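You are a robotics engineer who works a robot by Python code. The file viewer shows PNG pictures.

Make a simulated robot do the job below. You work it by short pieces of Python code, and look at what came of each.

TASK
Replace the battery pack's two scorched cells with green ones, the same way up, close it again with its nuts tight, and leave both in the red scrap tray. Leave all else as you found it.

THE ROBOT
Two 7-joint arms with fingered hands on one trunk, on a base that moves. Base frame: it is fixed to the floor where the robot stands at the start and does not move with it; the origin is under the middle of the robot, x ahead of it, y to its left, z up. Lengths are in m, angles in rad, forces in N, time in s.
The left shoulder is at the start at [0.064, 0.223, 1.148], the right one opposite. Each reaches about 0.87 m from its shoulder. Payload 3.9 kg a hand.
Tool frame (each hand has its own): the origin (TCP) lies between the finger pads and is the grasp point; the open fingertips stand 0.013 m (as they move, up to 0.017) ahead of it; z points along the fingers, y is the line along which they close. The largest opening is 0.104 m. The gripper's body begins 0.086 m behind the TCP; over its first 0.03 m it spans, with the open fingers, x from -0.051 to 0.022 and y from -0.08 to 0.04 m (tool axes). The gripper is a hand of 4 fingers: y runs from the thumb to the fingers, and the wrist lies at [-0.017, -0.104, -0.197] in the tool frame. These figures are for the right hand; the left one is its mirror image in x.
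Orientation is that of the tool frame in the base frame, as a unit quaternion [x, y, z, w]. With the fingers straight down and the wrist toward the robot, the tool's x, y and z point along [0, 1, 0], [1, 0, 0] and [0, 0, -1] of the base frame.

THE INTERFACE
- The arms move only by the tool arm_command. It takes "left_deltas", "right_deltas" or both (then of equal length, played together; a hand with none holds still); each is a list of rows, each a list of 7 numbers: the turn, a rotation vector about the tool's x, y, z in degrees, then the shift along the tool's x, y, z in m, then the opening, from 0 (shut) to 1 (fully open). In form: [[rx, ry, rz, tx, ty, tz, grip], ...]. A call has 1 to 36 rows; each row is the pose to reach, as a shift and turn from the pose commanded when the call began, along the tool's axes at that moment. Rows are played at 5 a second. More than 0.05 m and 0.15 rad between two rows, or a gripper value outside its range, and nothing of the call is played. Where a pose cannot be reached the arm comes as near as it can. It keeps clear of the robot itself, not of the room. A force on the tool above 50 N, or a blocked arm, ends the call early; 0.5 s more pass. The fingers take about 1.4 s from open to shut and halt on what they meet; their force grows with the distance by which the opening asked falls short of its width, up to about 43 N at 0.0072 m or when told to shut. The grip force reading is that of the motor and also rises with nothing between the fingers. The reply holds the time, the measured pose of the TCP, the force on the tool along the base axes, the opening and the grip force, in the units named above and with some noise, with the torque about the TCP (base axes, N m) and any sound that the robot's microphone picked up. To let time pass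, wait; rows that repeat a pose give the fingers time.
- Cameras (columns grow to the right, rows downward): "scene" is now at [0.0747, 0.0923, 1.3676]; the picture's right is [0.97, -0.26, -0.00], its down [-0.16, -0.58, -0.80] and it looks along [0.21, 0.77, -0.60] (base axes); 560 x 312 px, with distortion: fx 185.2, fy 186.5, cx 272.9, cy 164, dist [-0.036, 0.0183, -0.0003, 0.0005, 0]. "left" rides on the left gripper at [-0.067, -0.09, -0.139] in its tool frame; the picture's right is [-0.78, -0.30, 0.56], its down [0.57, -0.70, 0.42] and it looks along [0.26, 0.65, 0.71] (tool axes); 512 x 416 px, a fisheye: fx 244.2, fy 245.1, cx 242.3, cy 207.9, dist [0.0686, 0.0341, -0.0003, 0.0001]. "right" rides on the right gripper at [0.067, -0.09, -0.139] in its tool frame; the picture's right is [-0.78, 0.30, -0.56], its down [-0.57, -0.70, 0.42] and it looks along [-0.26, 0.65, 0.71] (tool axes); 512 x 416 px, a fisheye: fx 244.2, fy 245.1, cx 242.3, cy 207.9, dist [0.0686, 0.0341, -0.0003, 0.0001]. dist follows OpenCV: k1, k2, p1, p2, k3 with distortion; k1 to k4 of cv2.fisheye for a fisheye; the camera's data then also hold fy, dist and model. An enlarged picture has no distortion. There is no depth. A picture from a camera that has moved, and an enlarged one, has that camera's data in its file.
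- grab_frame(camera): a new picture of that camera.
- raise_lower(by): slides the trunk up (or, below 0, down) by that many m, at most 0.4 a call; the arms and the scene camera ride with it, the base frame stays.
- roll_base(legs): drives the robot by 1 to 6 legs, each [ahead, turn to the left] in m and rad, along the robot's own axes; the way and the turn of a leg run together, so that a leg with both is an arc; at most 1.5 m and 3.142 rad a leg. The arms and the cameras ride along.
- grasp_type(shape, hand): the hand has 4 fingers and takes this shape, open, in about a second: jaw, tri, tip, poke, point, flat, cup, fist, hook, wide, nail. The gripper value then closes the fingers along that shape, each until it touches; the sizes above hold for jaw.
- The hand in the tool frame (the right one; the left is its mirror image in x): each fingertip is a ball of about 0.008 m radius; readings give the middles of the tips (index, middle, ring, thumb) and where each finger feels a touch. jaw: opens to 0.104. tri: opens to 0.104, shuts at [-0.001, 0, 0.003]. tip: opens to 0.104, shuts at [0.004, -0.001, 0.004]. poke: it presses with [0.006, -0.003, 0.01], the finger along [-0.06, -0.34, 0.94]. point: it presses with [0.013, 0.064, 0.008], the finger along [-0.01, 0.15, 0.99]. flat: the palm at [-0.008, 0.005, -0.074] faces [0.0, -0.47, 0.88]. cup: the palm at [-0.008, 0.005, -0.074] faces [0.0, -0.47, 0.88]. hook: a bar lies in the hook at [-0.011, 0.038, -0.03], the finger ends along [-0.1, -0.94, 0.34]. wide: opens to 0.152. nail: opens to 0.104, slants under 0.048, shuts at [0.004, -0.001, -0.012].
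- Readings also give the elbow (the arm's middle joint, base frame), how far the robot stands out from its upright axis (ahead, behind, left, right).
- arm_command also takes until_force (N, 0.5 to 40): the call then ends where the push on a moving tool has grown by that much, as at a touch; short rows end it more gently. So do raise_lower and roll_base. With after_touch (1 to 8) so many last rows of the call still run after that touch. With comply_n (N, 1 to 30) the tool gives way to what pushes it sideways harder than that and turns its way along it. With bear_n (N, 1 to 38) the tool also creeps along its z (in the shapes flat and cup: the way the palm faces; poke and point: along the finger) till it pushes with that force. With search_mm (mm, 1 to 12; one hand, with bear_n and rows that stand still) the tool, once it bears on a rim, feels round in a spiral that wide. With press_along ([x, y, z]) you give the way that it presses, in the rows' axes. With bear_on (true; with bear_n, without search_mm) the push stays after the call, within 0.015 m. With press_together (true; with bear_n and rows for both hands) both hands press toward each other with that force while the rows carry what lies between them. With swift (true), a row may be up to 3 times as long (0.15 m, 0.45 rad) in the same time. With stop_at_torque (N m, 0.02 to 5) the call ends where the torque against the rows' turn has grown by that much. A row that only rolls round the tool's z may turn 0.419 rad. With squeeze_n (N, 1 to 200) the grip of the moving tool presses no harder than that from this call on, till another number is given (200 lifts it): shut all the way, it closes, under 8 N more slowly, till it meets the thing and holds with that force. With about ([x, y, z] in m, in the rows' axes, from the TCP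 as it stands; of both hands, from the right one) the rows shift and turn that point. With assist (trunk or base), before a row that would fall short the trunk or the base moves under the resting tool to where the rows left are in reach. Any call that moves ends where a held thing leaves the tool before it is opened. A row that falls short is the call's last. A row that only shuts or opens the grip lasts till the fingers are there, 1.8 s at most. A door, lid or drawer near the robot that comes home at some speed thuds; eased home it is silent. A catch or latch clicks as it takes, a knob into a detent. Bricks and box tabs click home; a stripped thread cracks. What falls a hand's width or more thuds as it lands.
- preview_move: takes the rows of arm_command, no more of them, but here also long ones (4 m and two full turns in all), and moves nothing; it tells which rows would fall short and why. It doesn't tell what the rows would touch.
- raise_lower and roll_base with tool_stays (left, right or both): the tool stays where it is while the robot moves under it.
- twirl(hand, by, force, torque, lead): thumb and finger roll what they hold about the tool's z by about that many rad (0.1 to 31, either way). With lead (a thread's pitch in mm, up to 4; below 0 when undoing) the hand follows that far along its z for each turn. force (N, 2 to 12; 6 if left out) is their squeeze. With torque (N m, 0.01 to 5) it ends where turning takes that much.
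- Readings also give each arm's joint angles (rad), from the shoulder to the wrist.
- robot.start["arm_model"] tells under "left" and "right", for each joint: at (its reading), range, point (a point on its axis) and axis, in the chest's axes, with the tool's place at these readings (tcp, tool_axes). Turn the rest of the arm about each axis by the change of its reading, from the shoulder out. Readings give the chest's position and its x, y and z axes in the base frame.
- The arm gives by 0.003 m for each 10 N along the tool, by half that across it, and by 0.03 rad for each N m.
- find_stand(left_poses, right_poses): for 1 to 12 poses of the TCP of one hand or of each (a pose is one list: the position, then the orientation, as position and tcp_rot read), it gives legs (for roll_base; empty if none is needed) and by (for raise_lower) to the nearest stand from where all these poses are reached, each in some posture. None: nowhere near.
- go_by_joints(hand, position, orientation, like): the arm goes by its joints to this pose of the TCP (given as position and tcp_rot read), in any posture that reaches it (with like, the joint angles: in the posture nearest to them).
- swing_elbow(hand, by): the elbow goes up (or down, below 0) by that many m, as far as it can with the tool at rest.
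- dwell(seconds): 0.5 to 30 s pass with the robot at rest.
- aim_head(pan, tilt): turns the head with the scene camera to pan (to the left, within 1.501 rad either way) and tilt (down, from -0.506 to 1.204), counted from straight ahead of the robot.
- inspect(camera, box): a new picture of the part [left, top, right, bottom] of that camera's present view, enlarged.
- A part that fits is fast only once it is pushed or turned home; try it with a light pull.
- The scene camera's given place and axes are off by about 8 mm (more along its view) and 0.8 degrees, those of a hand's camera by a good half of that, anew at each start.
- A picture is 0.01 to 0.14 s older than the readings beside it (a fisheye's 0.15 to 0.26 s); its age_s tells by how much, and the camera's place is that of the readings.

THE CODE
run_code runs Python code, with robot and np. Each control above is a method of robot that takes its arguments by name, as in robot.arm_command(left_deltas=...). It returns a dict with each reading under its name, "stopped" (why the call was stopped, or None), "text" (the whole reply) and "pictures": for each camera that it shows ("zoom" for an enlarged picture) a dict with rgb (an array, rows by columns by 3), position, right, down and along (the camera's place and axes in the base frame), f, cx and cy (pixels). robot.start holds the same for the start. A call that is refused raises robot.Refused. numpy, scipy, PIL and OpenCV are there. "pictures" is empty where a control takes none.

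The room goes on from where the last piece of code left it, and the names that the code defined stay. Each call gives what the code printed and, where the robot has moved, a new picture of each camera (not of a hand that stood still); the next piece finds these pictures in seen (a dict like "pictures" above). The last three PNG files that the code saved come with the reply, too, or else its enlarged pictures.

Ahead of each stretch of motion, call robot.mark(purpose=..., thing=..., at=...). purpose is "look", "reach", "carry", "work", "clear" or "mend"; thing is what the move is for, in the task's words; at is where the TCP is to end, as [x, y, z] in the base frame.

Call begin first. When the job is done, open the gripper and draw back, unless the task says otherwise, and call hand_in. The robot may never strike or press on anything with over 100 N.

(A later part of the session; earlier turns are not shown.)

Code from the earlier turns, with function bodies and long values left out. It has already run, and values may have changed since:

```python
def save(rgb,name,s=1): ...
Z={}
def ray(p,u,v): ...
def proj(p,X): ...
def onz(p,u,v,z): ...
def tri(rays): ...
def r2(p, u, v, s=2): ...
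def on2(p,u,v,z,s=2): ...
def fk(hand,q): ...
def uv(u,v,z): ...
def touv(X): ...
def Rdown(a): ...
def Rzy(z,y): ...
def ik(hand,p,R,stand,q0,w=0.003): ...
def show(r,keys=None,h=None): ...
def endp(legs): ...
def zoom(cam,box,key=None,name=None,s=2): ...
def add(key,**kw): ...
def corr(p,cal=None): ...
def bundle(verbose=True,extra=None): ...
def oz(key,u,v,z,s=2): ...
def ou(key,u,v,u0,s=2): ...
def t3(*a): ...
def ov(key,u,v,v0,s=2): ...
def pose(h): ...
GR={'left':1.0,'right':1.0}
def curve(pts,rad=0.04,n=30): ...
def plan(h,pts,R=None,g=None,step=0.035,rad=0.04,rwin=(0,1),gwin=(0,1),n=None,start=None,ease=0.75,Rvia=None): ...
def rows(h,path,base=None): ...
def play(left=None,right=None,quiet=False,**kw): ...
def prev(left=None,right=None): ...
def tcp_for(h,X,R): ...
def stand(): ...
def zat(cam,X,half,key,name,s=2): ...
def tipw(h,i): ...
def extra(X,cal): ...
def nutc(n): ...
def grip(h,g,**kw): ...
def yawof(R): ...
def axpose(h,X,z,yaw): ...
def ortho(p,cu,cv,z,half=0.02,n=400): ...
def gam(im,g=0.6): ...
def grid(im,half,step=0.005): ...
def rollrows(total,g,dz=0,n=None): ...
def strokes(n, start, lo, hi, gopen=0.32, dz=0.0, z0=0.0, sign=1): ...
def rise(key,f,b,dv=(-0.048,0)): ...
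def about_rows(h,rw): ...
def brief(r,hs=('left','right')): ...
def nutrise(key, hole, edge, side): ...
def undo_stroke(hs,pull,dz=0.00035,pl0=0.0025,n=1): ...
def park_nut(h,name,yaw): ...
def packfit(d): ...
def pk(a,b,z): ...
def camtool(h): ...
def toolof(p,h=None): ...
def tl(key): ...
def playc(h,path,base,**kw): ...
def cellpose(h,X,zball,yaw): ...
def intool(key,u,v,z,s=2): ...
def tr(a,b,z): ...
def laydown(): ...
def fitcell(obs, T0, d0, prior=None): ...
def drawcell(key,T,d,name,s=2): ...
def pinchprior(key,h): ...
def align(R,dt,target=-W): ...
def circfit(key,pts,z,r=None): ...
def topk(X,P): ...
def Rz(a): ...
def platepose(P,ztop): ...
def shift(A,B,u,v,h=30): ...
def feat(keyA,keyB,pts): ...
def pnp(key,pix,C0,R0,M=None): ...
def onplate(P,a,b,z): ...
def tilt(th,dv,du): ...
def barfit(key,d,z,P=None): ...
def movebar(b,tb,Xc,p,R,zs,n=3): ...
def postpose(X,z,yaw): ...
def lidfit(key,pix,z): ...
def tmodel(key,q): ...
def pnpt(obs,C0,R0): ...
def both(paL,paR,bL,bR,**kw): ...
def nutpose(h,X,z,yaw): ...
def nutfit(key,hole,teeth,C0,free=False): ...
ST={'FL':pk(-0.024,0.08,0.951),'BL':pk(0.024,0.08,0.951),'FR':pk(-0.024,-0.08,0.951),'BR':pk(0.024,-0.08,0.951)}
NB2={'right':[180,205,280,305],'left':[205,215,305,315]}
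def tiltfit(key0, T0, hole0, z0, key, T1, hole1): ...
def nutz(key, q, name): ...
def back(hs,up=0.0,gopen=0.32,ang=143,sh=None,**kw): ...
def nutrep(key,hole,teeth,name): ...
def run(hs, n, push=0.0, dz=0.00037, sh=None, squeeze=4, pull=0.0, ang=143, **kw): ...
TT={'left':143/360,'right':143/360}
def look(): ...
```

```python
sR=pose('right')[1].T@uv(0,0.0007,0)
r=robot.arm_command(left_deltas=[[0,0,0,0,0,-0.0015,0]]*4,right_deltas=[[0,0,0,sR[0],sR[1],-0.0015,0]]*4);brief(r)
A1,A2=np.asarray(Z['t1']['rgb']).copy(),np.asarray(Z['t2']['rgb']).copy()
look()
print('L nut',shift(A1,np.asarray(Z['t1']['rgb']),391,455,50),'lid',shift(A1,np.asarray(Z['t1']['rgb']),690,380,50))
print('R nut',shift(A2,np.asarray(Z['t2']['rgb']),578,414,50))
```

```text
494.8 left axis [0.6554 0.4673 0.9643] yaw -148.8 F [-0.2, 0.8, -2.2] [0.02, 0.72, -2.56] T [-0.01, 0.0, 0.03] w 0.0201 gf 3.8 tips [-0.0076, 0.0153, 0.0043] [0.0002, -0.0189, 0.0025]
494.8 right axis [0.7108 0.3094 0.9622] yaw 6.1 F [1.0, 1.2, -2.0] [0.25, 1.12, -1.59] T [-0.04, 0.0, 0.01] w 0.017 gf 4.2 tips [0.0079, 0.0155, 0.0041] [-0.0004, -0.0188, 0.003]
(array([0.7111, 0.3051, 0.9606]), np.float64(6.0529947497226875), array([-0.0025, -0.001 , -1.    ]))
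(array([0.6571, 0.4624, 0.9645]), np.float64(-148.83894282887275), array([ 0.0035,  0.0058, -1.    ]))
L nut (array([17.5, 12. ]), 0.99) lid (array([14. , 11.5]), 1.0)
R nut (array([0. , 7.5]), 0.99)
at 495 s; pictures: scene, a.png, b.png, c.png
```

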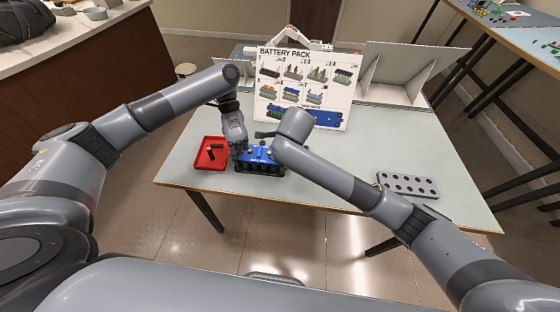

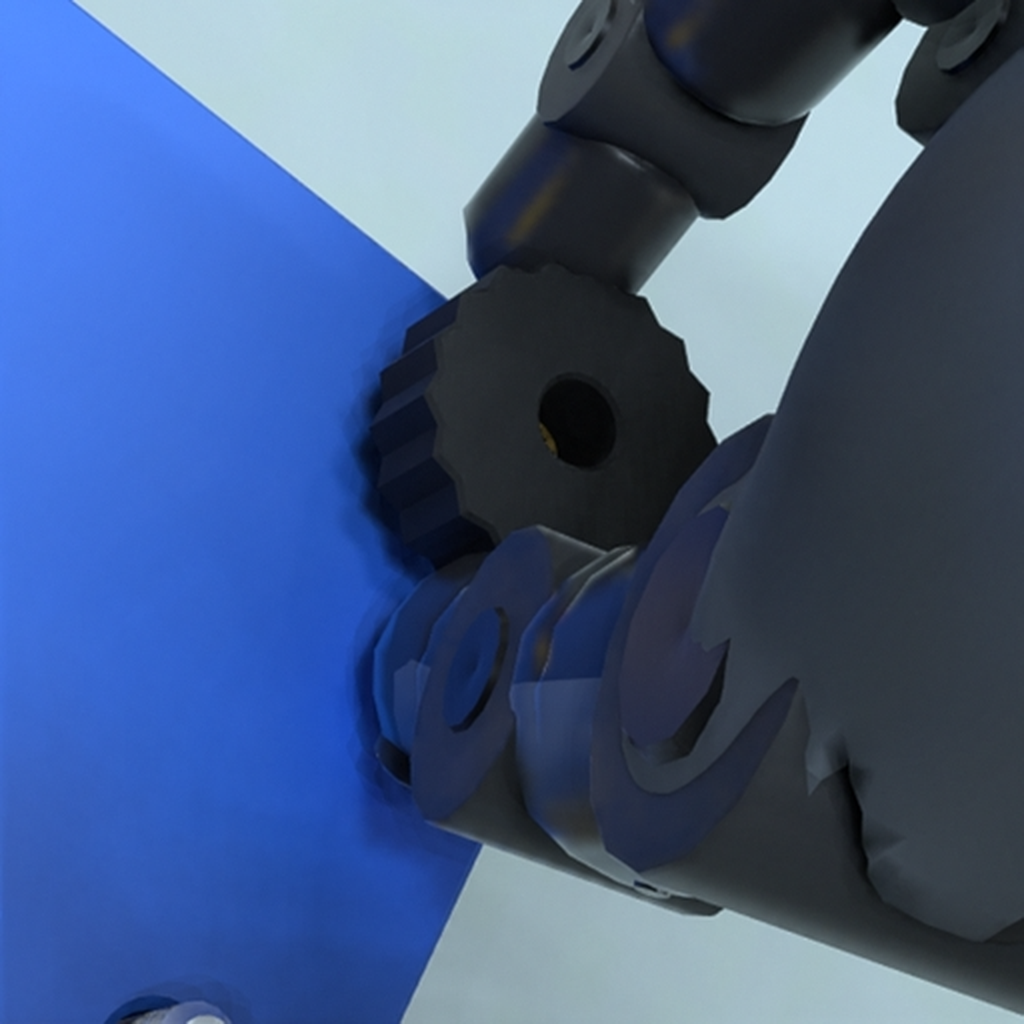

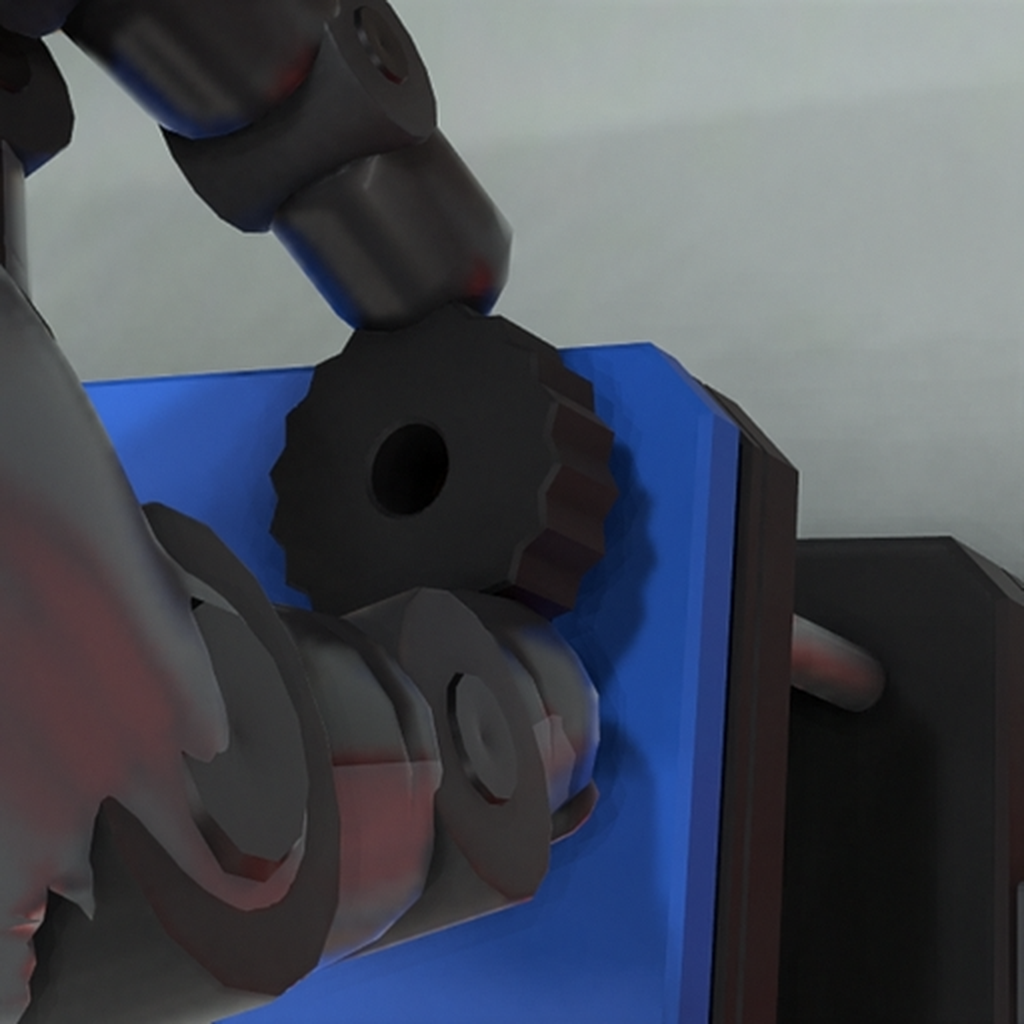

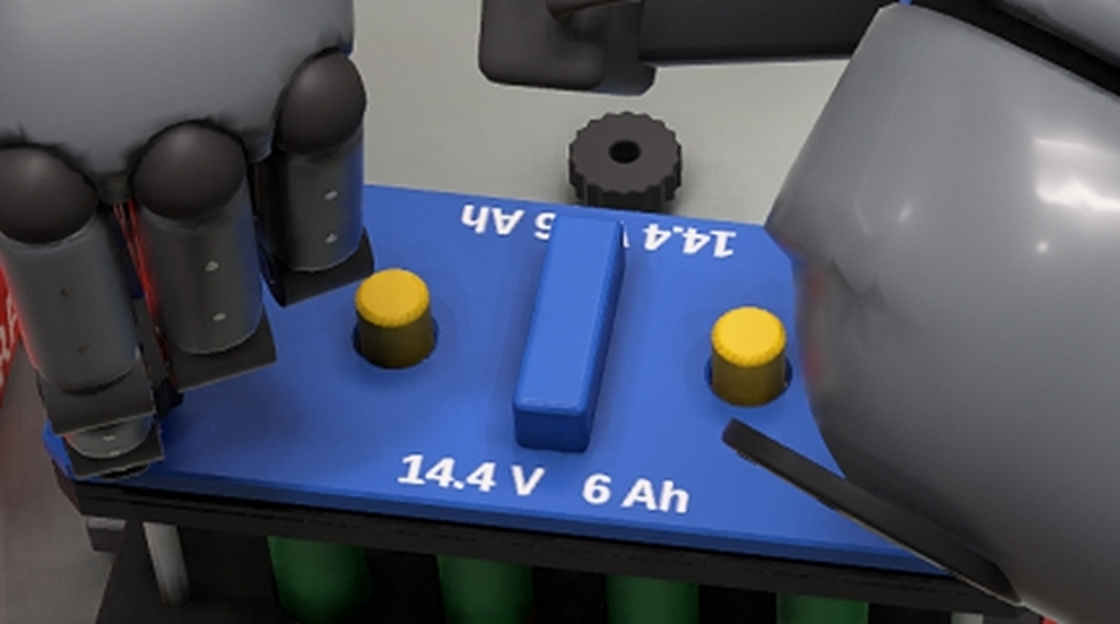

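```python
r=back(['left','right'],sh={'left':np.array([0,0,0.0028]),'right':np.array([0,0,0.0008])})
for k in range(4):
    r=run(['left','right'],2,dz=0.0003)
    if r['stopped']: break
look()
```

```text
497.7 left axis [0.6557 0.4665 0.9617] yaw -6.0 F [0.3, 0.0, -0.8]  T [-0.04, 0.01, 0.01] w 0.0318 gf 0.0 tips [-0.0089, 0.0243, 0.0037] [0.0002, -0.0264, 0.0033]
497.7 right axis [0.7103 0.3091 0.9627] yaw 149.1 F [0.3, -0.2, 0.4]  T [-0.02, -0.01, 0.02] w 0.0348 gf 0.1 tips [0.0087, 0.0241, 0.0046] [0.0006, -0.0265, 0.0033]
508.4 left axis [0.6558 0.4677 0.9607] yaw -5.9 F [0.3, 0.2, -1.0]  T [-0.01, -0.03, 0.02] w 0.035 gf 0.2 tips [-0.0088, 0.0227, 0.0038] [0.0004, -0.0267, 0.0013]
508.4 right axis [0.71  0.309 0.962] yaw 149.0 F [-0.9, -0.5, -0.2]  T [0.0, 0.01, -0.01] w 0.0354 gf 0.0 tips [0.0087, 0.0241, 0.0046] [0.0004, -0.0246, 0.0015]
{'left': 1.9861111111111112, 'right': 1.9861111111111112}
518.3 left axis [0.657  0.4665 0.9606] yaw -5.9 F [-0.3, 0.2, 0.0]  T [0.02, -0.01, -0.03] w 0.0324 gf 0.1 tips [-0.0088, 0.0227, 0.0038] [-0.0003, -0.0253, 0.0026]
518.3 right axis [0.7099 0.3084 0.9603] yaw 149.2 F [-0.4, 0.1, 0.4]  T [0.01, -0.03, -0.03] w 0.0312 gf 0.1 tips [0.0093, 0.0244, 0.0055] [-0.0004, -0.0249, 0.0022]
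{'left': 2.7805555555555554, 'right': 2.7805555555555554}
528.2 left axis [0.657  0.4664 0.9603] yaw -5.6 F [-0.3, -0.5, 0.5]  T [0.01, 0.01, 0.01] w 0.0349 gf 0.0 tips [-0.0081, 0.0234, 0.0035] [-0.0003, -0.0253, 0.0026]
528.2 right axis [0.7095 0.3082 0.9599] yaw 149.4 F [0.0, 0.1, 0.9]  T [0.02, 0.01, -0.01] w 0.034 gf 0.0 tips [0.0091, 0.0231, 0.0045] [-0.0004, -0.0249, 0.0022]
{'left': 3.5749999999999997, 'right': 3.5749999999999997}
538.0 left axis [0.6582 0.468  0.9576] yaw -5.6 F [0.6, -0.6, -0.5]  T [-0.01, 0.0, 0.01] w 0.0336 gf 0.1 tips [-0.0096, 0.0235, 0.0045] [0.0005, -0.026, 0.0031]
538.0 right axis [0.7083 0.3072 0.9602] yaw 149.5 F [0.2, -0.6, -0.3]  T [-0.02, 0.01, 0.01] w 0.0335 gf 0.1 tips [0.0089, 0.0246, 0.0034] [0.0, -0.026, 0.0027]
{'left': 4.3694444444444445, 'right': 4.3694444444444445}
(array([0.7116, 0.3123, 0.9598]), np.float64(149.42156819991894), array([-0.0015, -0.0019, -1.    ]))
(array([0.6583, 0.4702, 0.96  ]), np.float64(-5.436695795599674), array([ 0.0013,  0.0058, -1.    ]))
at 538 s; pictures: scene, right, left, a.png, b.png, c.png
```

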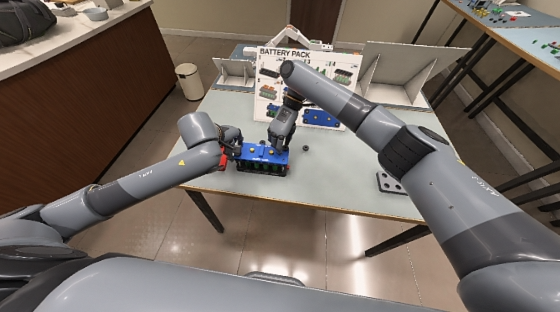

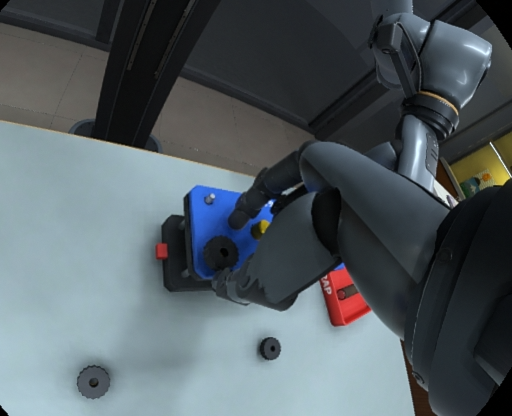

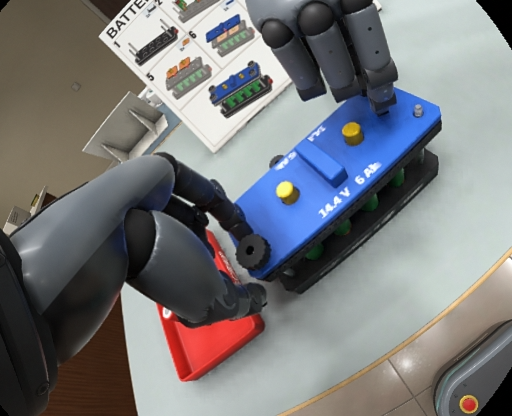

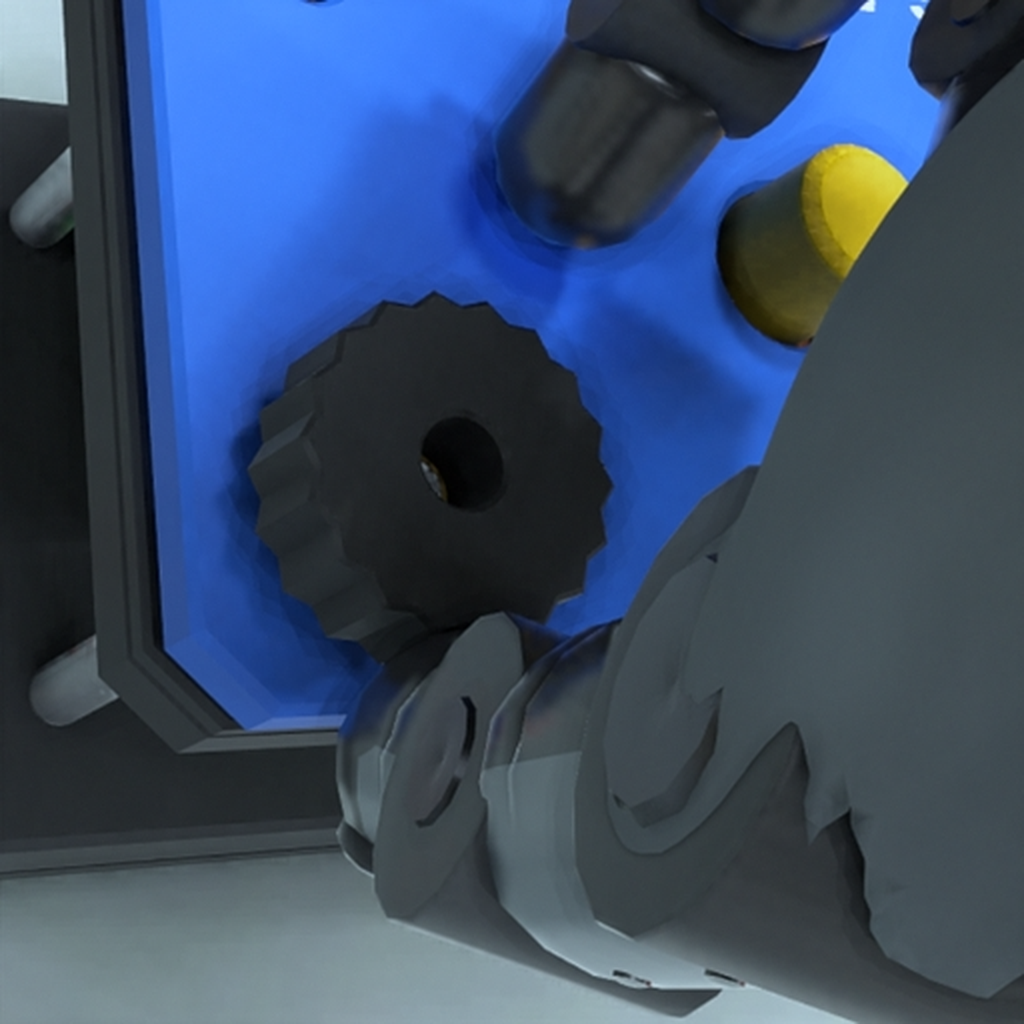

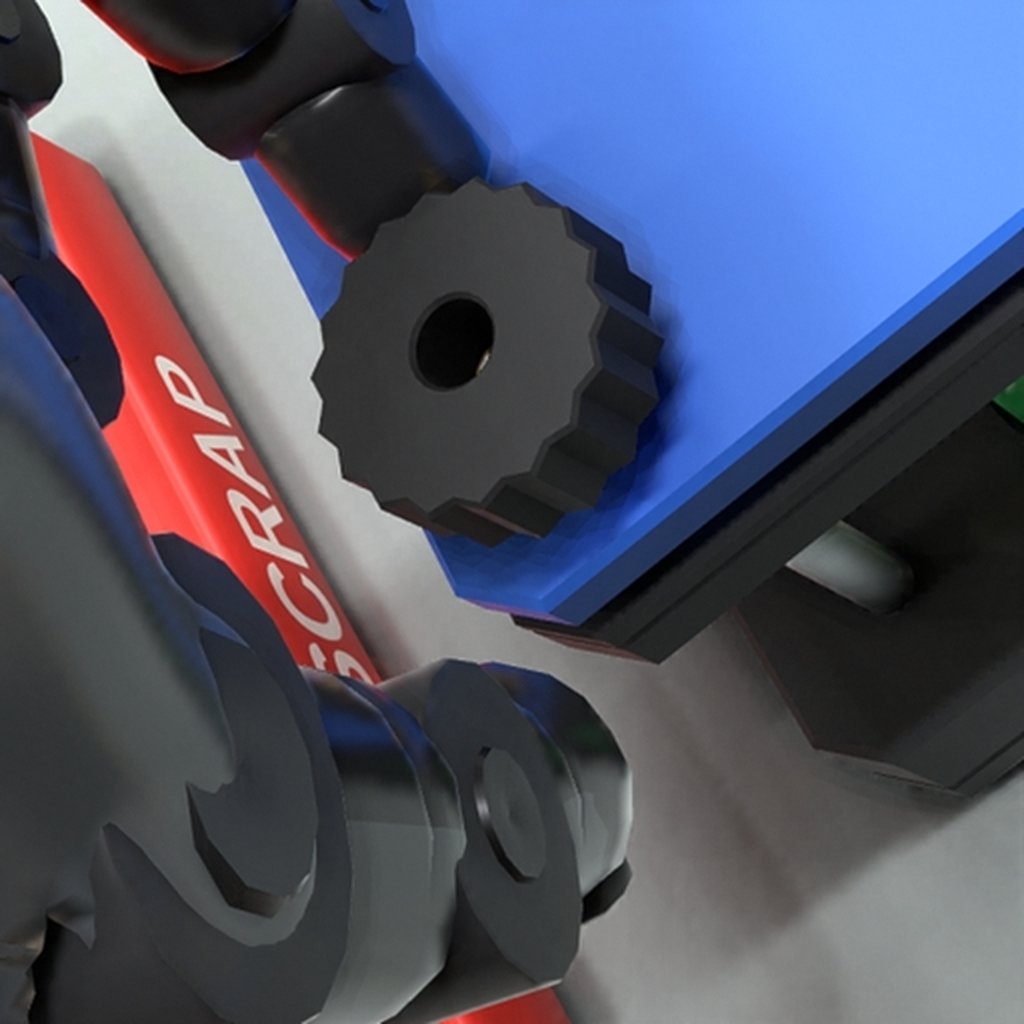

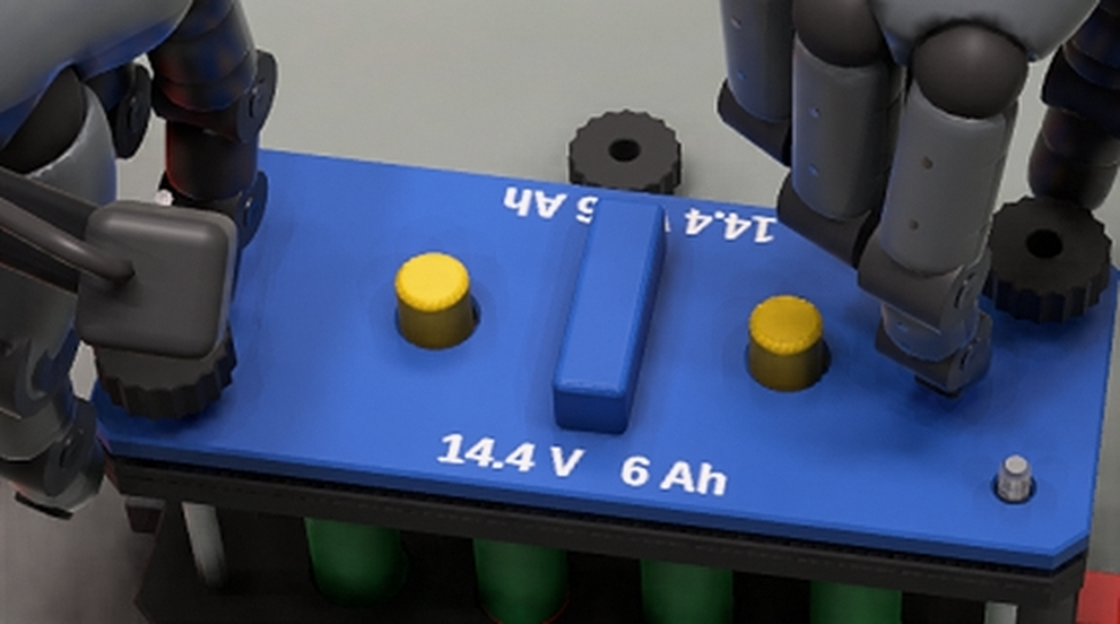

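```python
zoom('right',[150,180,290,320],'t5','a.png')
zoom('left',[225,80,455,310],'t3','b.png')
zat('scene',pk(0,-0.007,0.945),32,'t6','c.png')
print(oz('t4',1016,463,0.951),oz('t4',432,281,0.9548),oz('t4',786,323,0.9548))
print(t3(('t2',462,463),('t4',1043,242)))
for z in(0.956,0.957,0.958,0.959): print(z,oz('t1',452,341,z),oz('t2',462,463,z),oz('t4',1043,242,z))
```

```text
[0.6645 0.3001 0.951 ] [0.6864 0.4144 0.9548] [0.6873 0.3466 0.9548]
(array([0.7138, 0.3009, 0.9563]), array([0.2851, 0.2851]))
0.956 [0.6631 0.4618 0.956 ] [0.7136 0.3008 0.956 ] [0.7143 0.3011 0.956 ]
0.957 [0.6624 0.4614 0.957 ] [0.714  0.3002 0.957 ] [0.7134 0.3011 0.957 ]
0.958 [0.6617 0.4611 0.958 ] [0.7143 0.2995 0.958 ] [0.7125 0.3011 0.958 ]
0.959 [0.661  0.4607 0.959 ] [0.7146 0.2989 0.959 ] [0.7117 0.3011 0.959 ]
at 538 s; pictures: a.png, b.png, c.png
```

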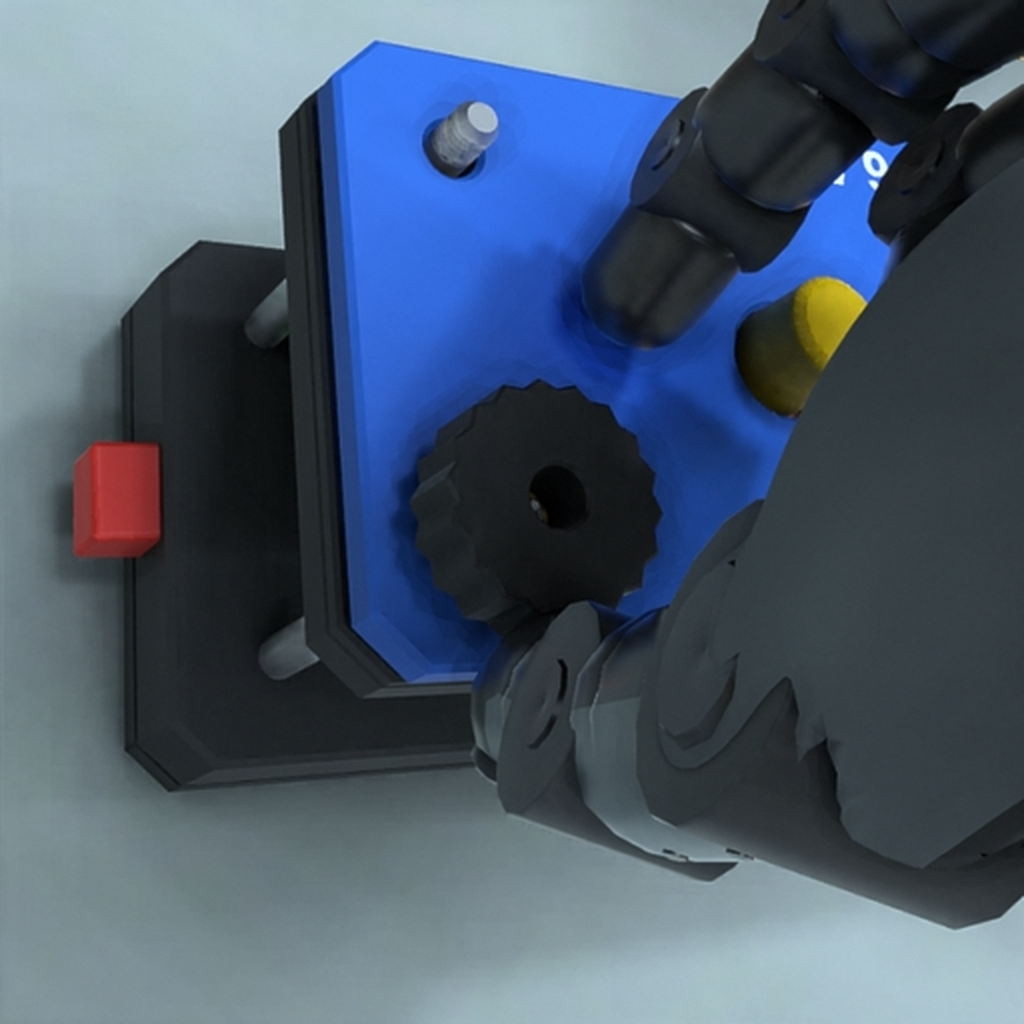

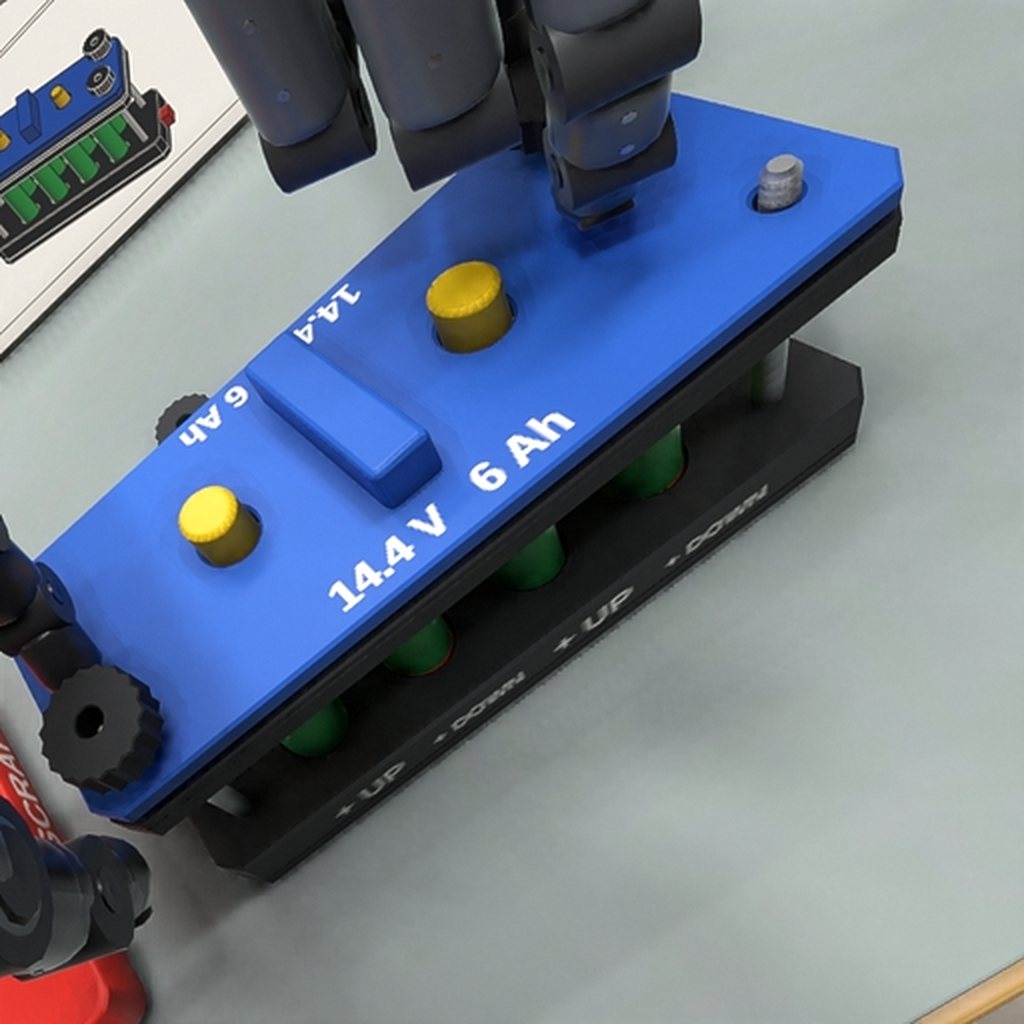

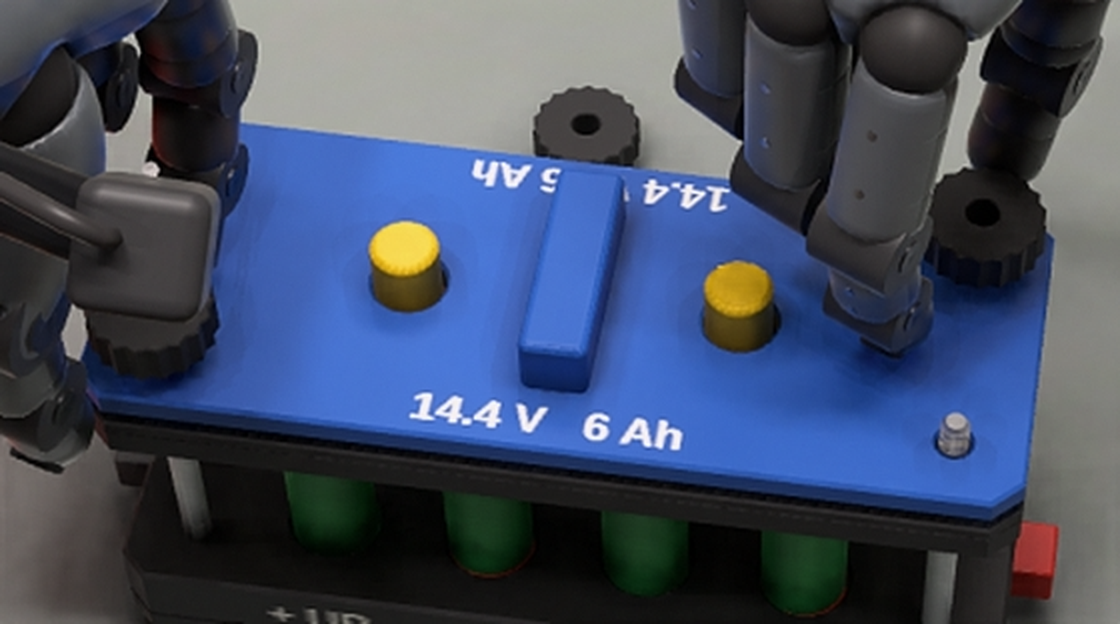

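```python
fr=oz('t5',480,117,0.951);print('FR',fr)
for z in(0.956,0.957,0.958,0.959): n=oz('t5',558,497,z);print(z,n,np.linalg.norm((n-fr)[:2])*1000,np.degrees(np.arctan2(n[1]-fr[1],n[0]-fr[0])))
frl=oz('t3',785,162,0.951);print('FR by left',frl,'posts',oz('t3',209,512,0.9548),oz('t3',464,288,0.9548))
for z in(0.956,0.957,0.958,0.959): n=oz('t3',89,720,z);print(z,n,np.linalg.norm((n-frl)[:2])*1000,np.degrees(np.arctan2(frl[0]-n[0],n[1]-frl[1])))
print('scene',oz('t6',955,419,0.951),oz('t6',404,247,0.9548),oz('t6',739,286,0.9548),[oz('t6',982,211,z) for z in(0.957,0.958)])
print(intool('t2',462,463,0.9575),intool('t1',452,341,0.9585))
```

```text
FR [0.6662 0.2984 0.951 ]
0.956 [0.7136 0.3008 0.956 ] 47.4702726591972 2.8425505692318107
0.957 [0.7139 0.3002 0.957 ] 47.76267617390554 2.0811127239647944
0.958 [0.7142 0.2995 0.958 ] 48.06341171600341 1.3290721438801454
0.959 [0.7145 0.2989 0.959 ] 48.372323882614765 0.5865102411649898
FR by left [0.6646 0.2996 0.951 ] posts [0.6865 0.4149 0.9548] [0.6876 0.3469 0.9548]
0.956 [0.6633 0.4616 0.956 ] 162.07047107057627 0.4474629960362662
0.957 [0.6626 0.4613 0.957 ] 161.70926986748856 0.6943494989867253
0.958 [0.6619 0.4609 0.958 ] 161.35108458386387 0.9423367563636231
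0.959 [0.6612 0.4605 0.959 ] 160.99593534924185 1.1914227929264263
scene [0.6648 0.3005 0.951 ] [0.6867 0.4145 0.9548] [0.6878 0.3467 0.9548] [array([0.7135, 0.3012, 0.957 ]), array([0.7126, 0.3011, 0.958 ])]
[ 0.0095 -0.0086  0.0023] [-0.009   0.004   0.0014]
at 538 s; pictures: none, as the robot has not moved
```

```python
PK=np.array([0.6868,0.3806,1.0])
def setST():
    global ST
    ST={'FL':pk(-0.024,0.08,0.951),'BL':pk(0.024,0.08,0.951),'FR':pk(-0.024,-0.08,0.951),'BR':pk(0.024,-0.08,0.951)}
setST()
DRIFT={'right':uv(0.0002,0.0006,0),'left':uv(0.0002,0.0001,0)}
def turn(hs,sh=None,dz=0.0003,squeeze=4,ang=143,hold=0,**kw):
    # from open at the start of a stroke: centre, pinch, turn clockwise; ends pinching
    a={};m=int(np.ceil(ang/23.95))
    for h in hs:
        s=np.zeros(3) if not sh or h not in sh else np.array(sh[h],float);dr=pose(h)[1].T@DRIFT[h]*ang/143
        rw=[]
        if sh:
            k=2 if max(np.linalg.norm(v) for v in sh.values())>0.004 else 1
            rw+=[[0,0,0]+list(s*i/k)+[0.32] for i in range(1,k+1)]
        rw.append([0,0,0]+list(s)+[0])
        rw+=[[0,0,ang*i/m]+list(s+(dr+[0,0,dz])*i/m)+[0] for i in range(1,m+1)]
        rw+=[rw[-1]]*hold
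        a[h+'_deltas']=about_rows(h,rw);GR[h]=0;TT[h]+=ang/360
    r=robot.arm_command(**a,squeeze_n=squeeze,**kw);brief(r,hs);print(TT,[r.get(h+'_touch') for h in hs]);return r
def swing(hs,ang=143,**kw):
    return back(hs,ang=ang,sh={h:-pose(h)[1].T@DRIFT[h]*ang/143 for h in hs},**kw)
r=turn(['left','right'],sh={'right':(0.0064,-0.0069,0.001),'left':(-0.0067,0.0042,0)})
r=swing(['left','right'])
look()
```

```text
541.3 left axis [0.658  0.4622 0.9587] yaw -118.2 F [-0.3, 0.7, -0.6]  T [-0.02, -0.05, 0.0] w 0.0145 gf 4.4 tips [-0.0076, 0.0115, 0.0032] [-0.0009, -0.0119, 0.0022]
541.3 right axis [0.7081 0.3017 0.9587] yaw 36.4 F [-0.8, -0.3, 0.4]  T [-0.03, 0.0, 0.0] w 0.016 gf 3.7 tips [0.0076, 0.0099, 0.003] [0.0007, -0.0113, 0.0027]
STOPPED stopped in row 9 (right hand): the held thing left the tool; the commanded pose is now the measured one
{'left': 4.766666666666667, 'right': 4.766666666666667} [None, None]
544.4 left axis [0.6606 0.4593 0.9587] yaw 25.0 F [2.0, -3.9, 1.1]  T [0.03, -0.02, -0.1] w 0.0327 gf 0.1 tips [-0.0095, 0.0235, 0.0044] [-0.0002, -0.0251, 0.0033]
544.4 right axis [0.7089 0.2999 0.9582] yaw 179.5 F [-0.5, -1.4, -1.1]  T [0.0, -0.01, -0.01] w 0.0327 gf 0.1 tips [0.0089, 0.0236, 0.0035] [-0.0003, -0.0253, 0.0035]
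(array([0.709 , 0.3041, 0.958 ]), np.float64(179.4651405818484), array([-0.0204,  0.0055, -0.9998]))
(array([0.6603, 0.4634, 0.9601]), np.float64(25.000084296619445), array([ 0.0203,  0.0015, -0.9998]))
at 544 s; pictures: scene, right, left, a.png, b.png, c.png
```

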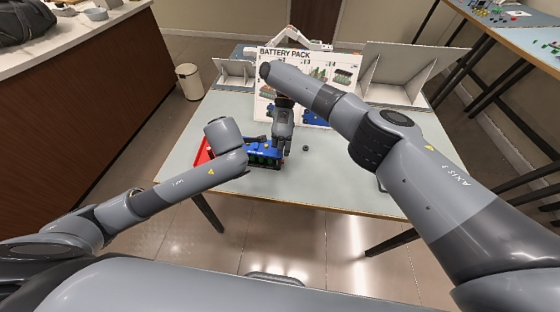

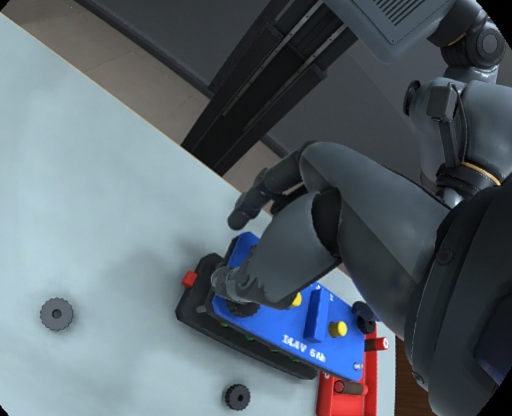

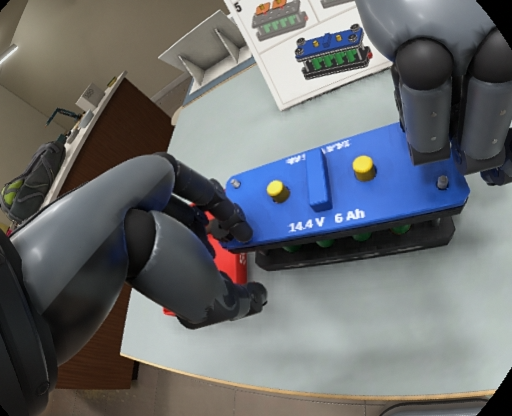

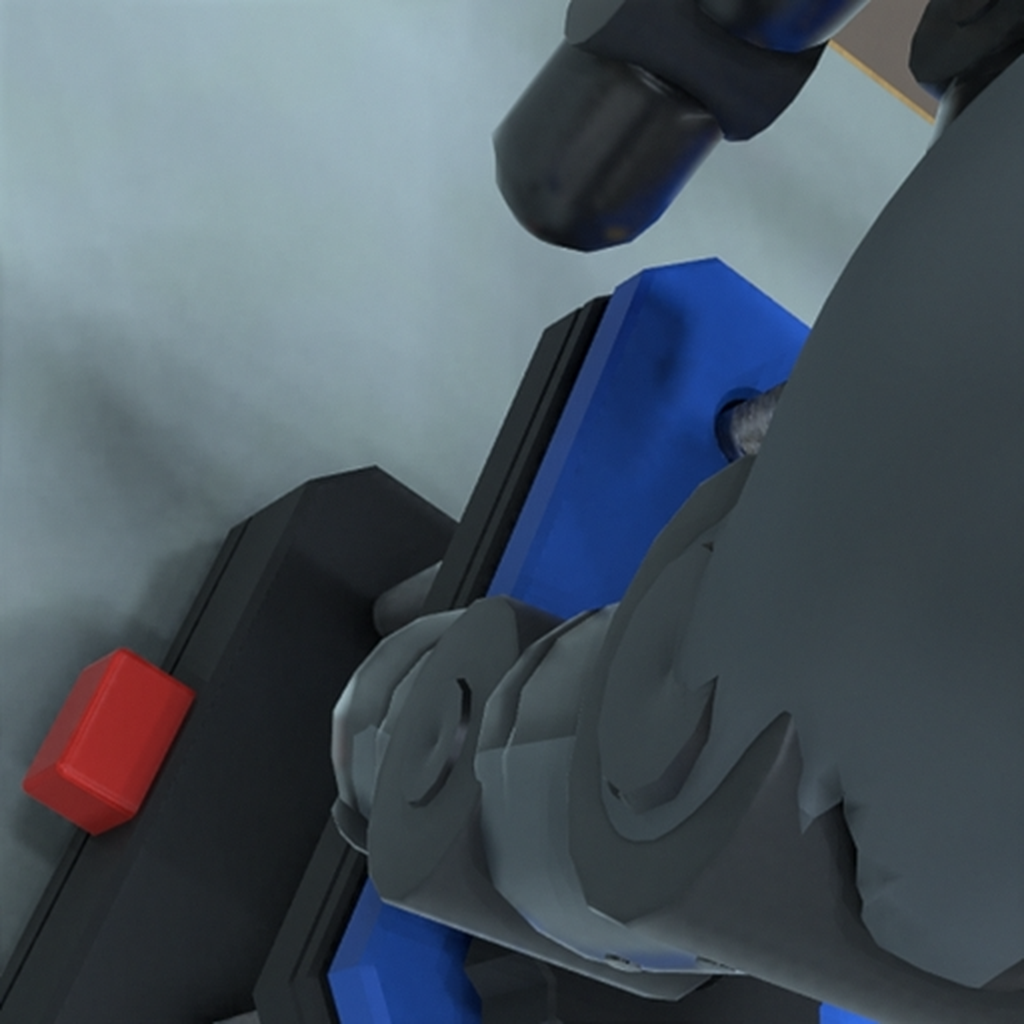

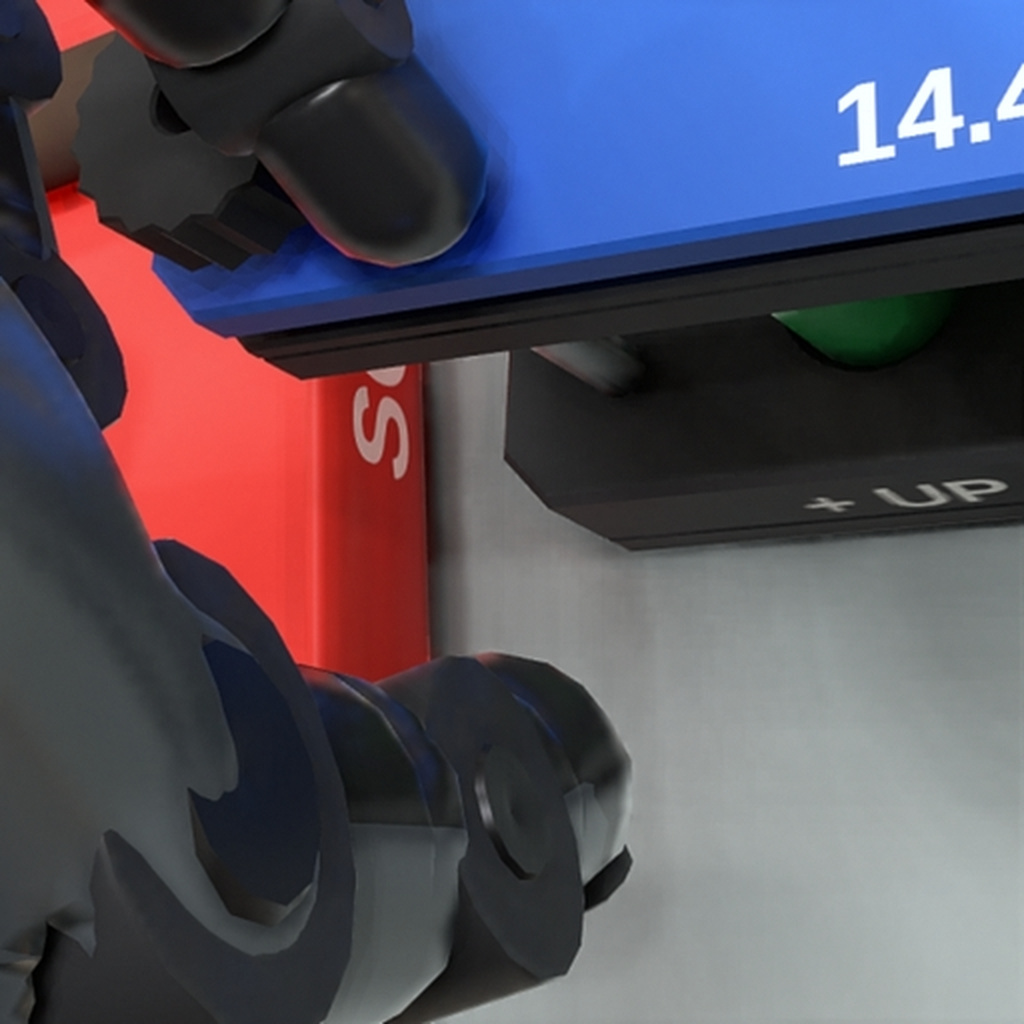

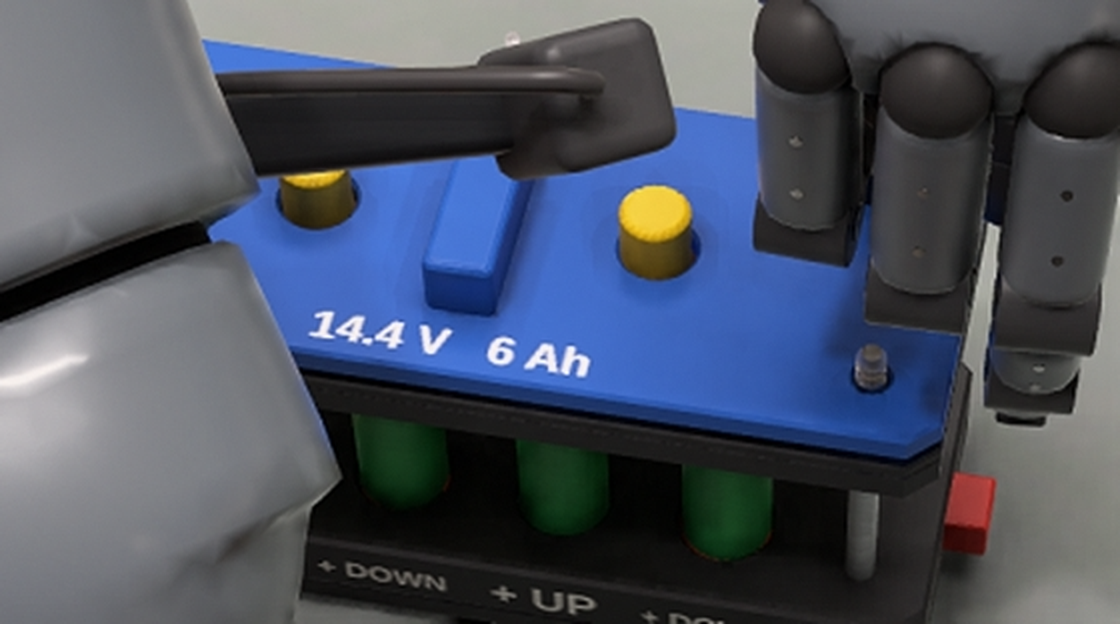

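```python
print(r['text'])
zoom('left',[195,100,475,300],'t3','a.png')
zoom('right',[170,225,400,410],'t5','b.png')
zoom('scene',[185,125,315,190],'t6','c.png');
```

```text
time_s: 544.4
left_position: [0.5714, 0.5686, 0.9587]
left_tcp_rot: [0.463, 0.886, 0.007, 0.007]
left_ft_force: [2.0, -3.9, 1.1]
left_wrist_torque: [0.03, -0.02, -0.1]
left_gripper_width: 0.0327
left_gripper_force: 0.1
left_shape: tip
left_fingertips: [[-0.0095, 0.0235, 0.0044], [0.011, -0.0039, -0.0464], [0.0295, -0.0075, -0.0547], [-0.0002, -0.0251, 0.0033]]
left_touch: [[-0.0036, 0.0308, 0.0014], -, -, -]
left_joint angles: [0.288, 0.801, -0.705, 2.251, 0.147, -1.689, 1.367]
left_elbow: [0.2091, 0.7306, 1.0604]
right_position: [0.6465, 0.4203, 0.9582]
right_tcp_rot: [0.762, -0.647, -0.009, 0.005]
right_ft_force: [-0.5, -1.4, -1.1]
right_wrist_torque: [0.0, -0.01, -0.01]
right_gripper_width: 0.0327
right_gripper_force: 0.1
right_shape: tip
right_fingertips: [[0.0089, 0.0236, 0.0035], [-0.012, -0.0049, -0.0458], [-0.0301, -0.0064, -0.054], [-0.0003, -0.0253, 0.0035]]
right_touch: [-, -, -, [-0.0073, -0.0265, 0.0005]]
right_joint angles: [1.414, 0.091, -1.168, 0.66, 1.847, -1.927, -2.241]
right_elbow: [0.5003, 0.2182, 1.2198]
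left joints allow a turn about the tool's z of: [3.491, -0.349]
right joints allow a turn about the tool's z of: [3.316, -0.873]
trunk travel left (down, up): [-0.71, 0.23]
robot x, y, heading: [0.1098, 0.2965, 0.181]
stands out: [0.716, 0.236, 0.488, 0.295]
chest position: [0.1131, 0.2935, 1.2575]
chest axes: [[0.9837, 0.1798, -0.0003], [-0.1798, 0.9837, 0.0011], [0.0005, -0.001, 1.0]]
head pan, tilt: [0.15, 0.951]
at 544 s; pictures: a.png, b.png, c.png
```

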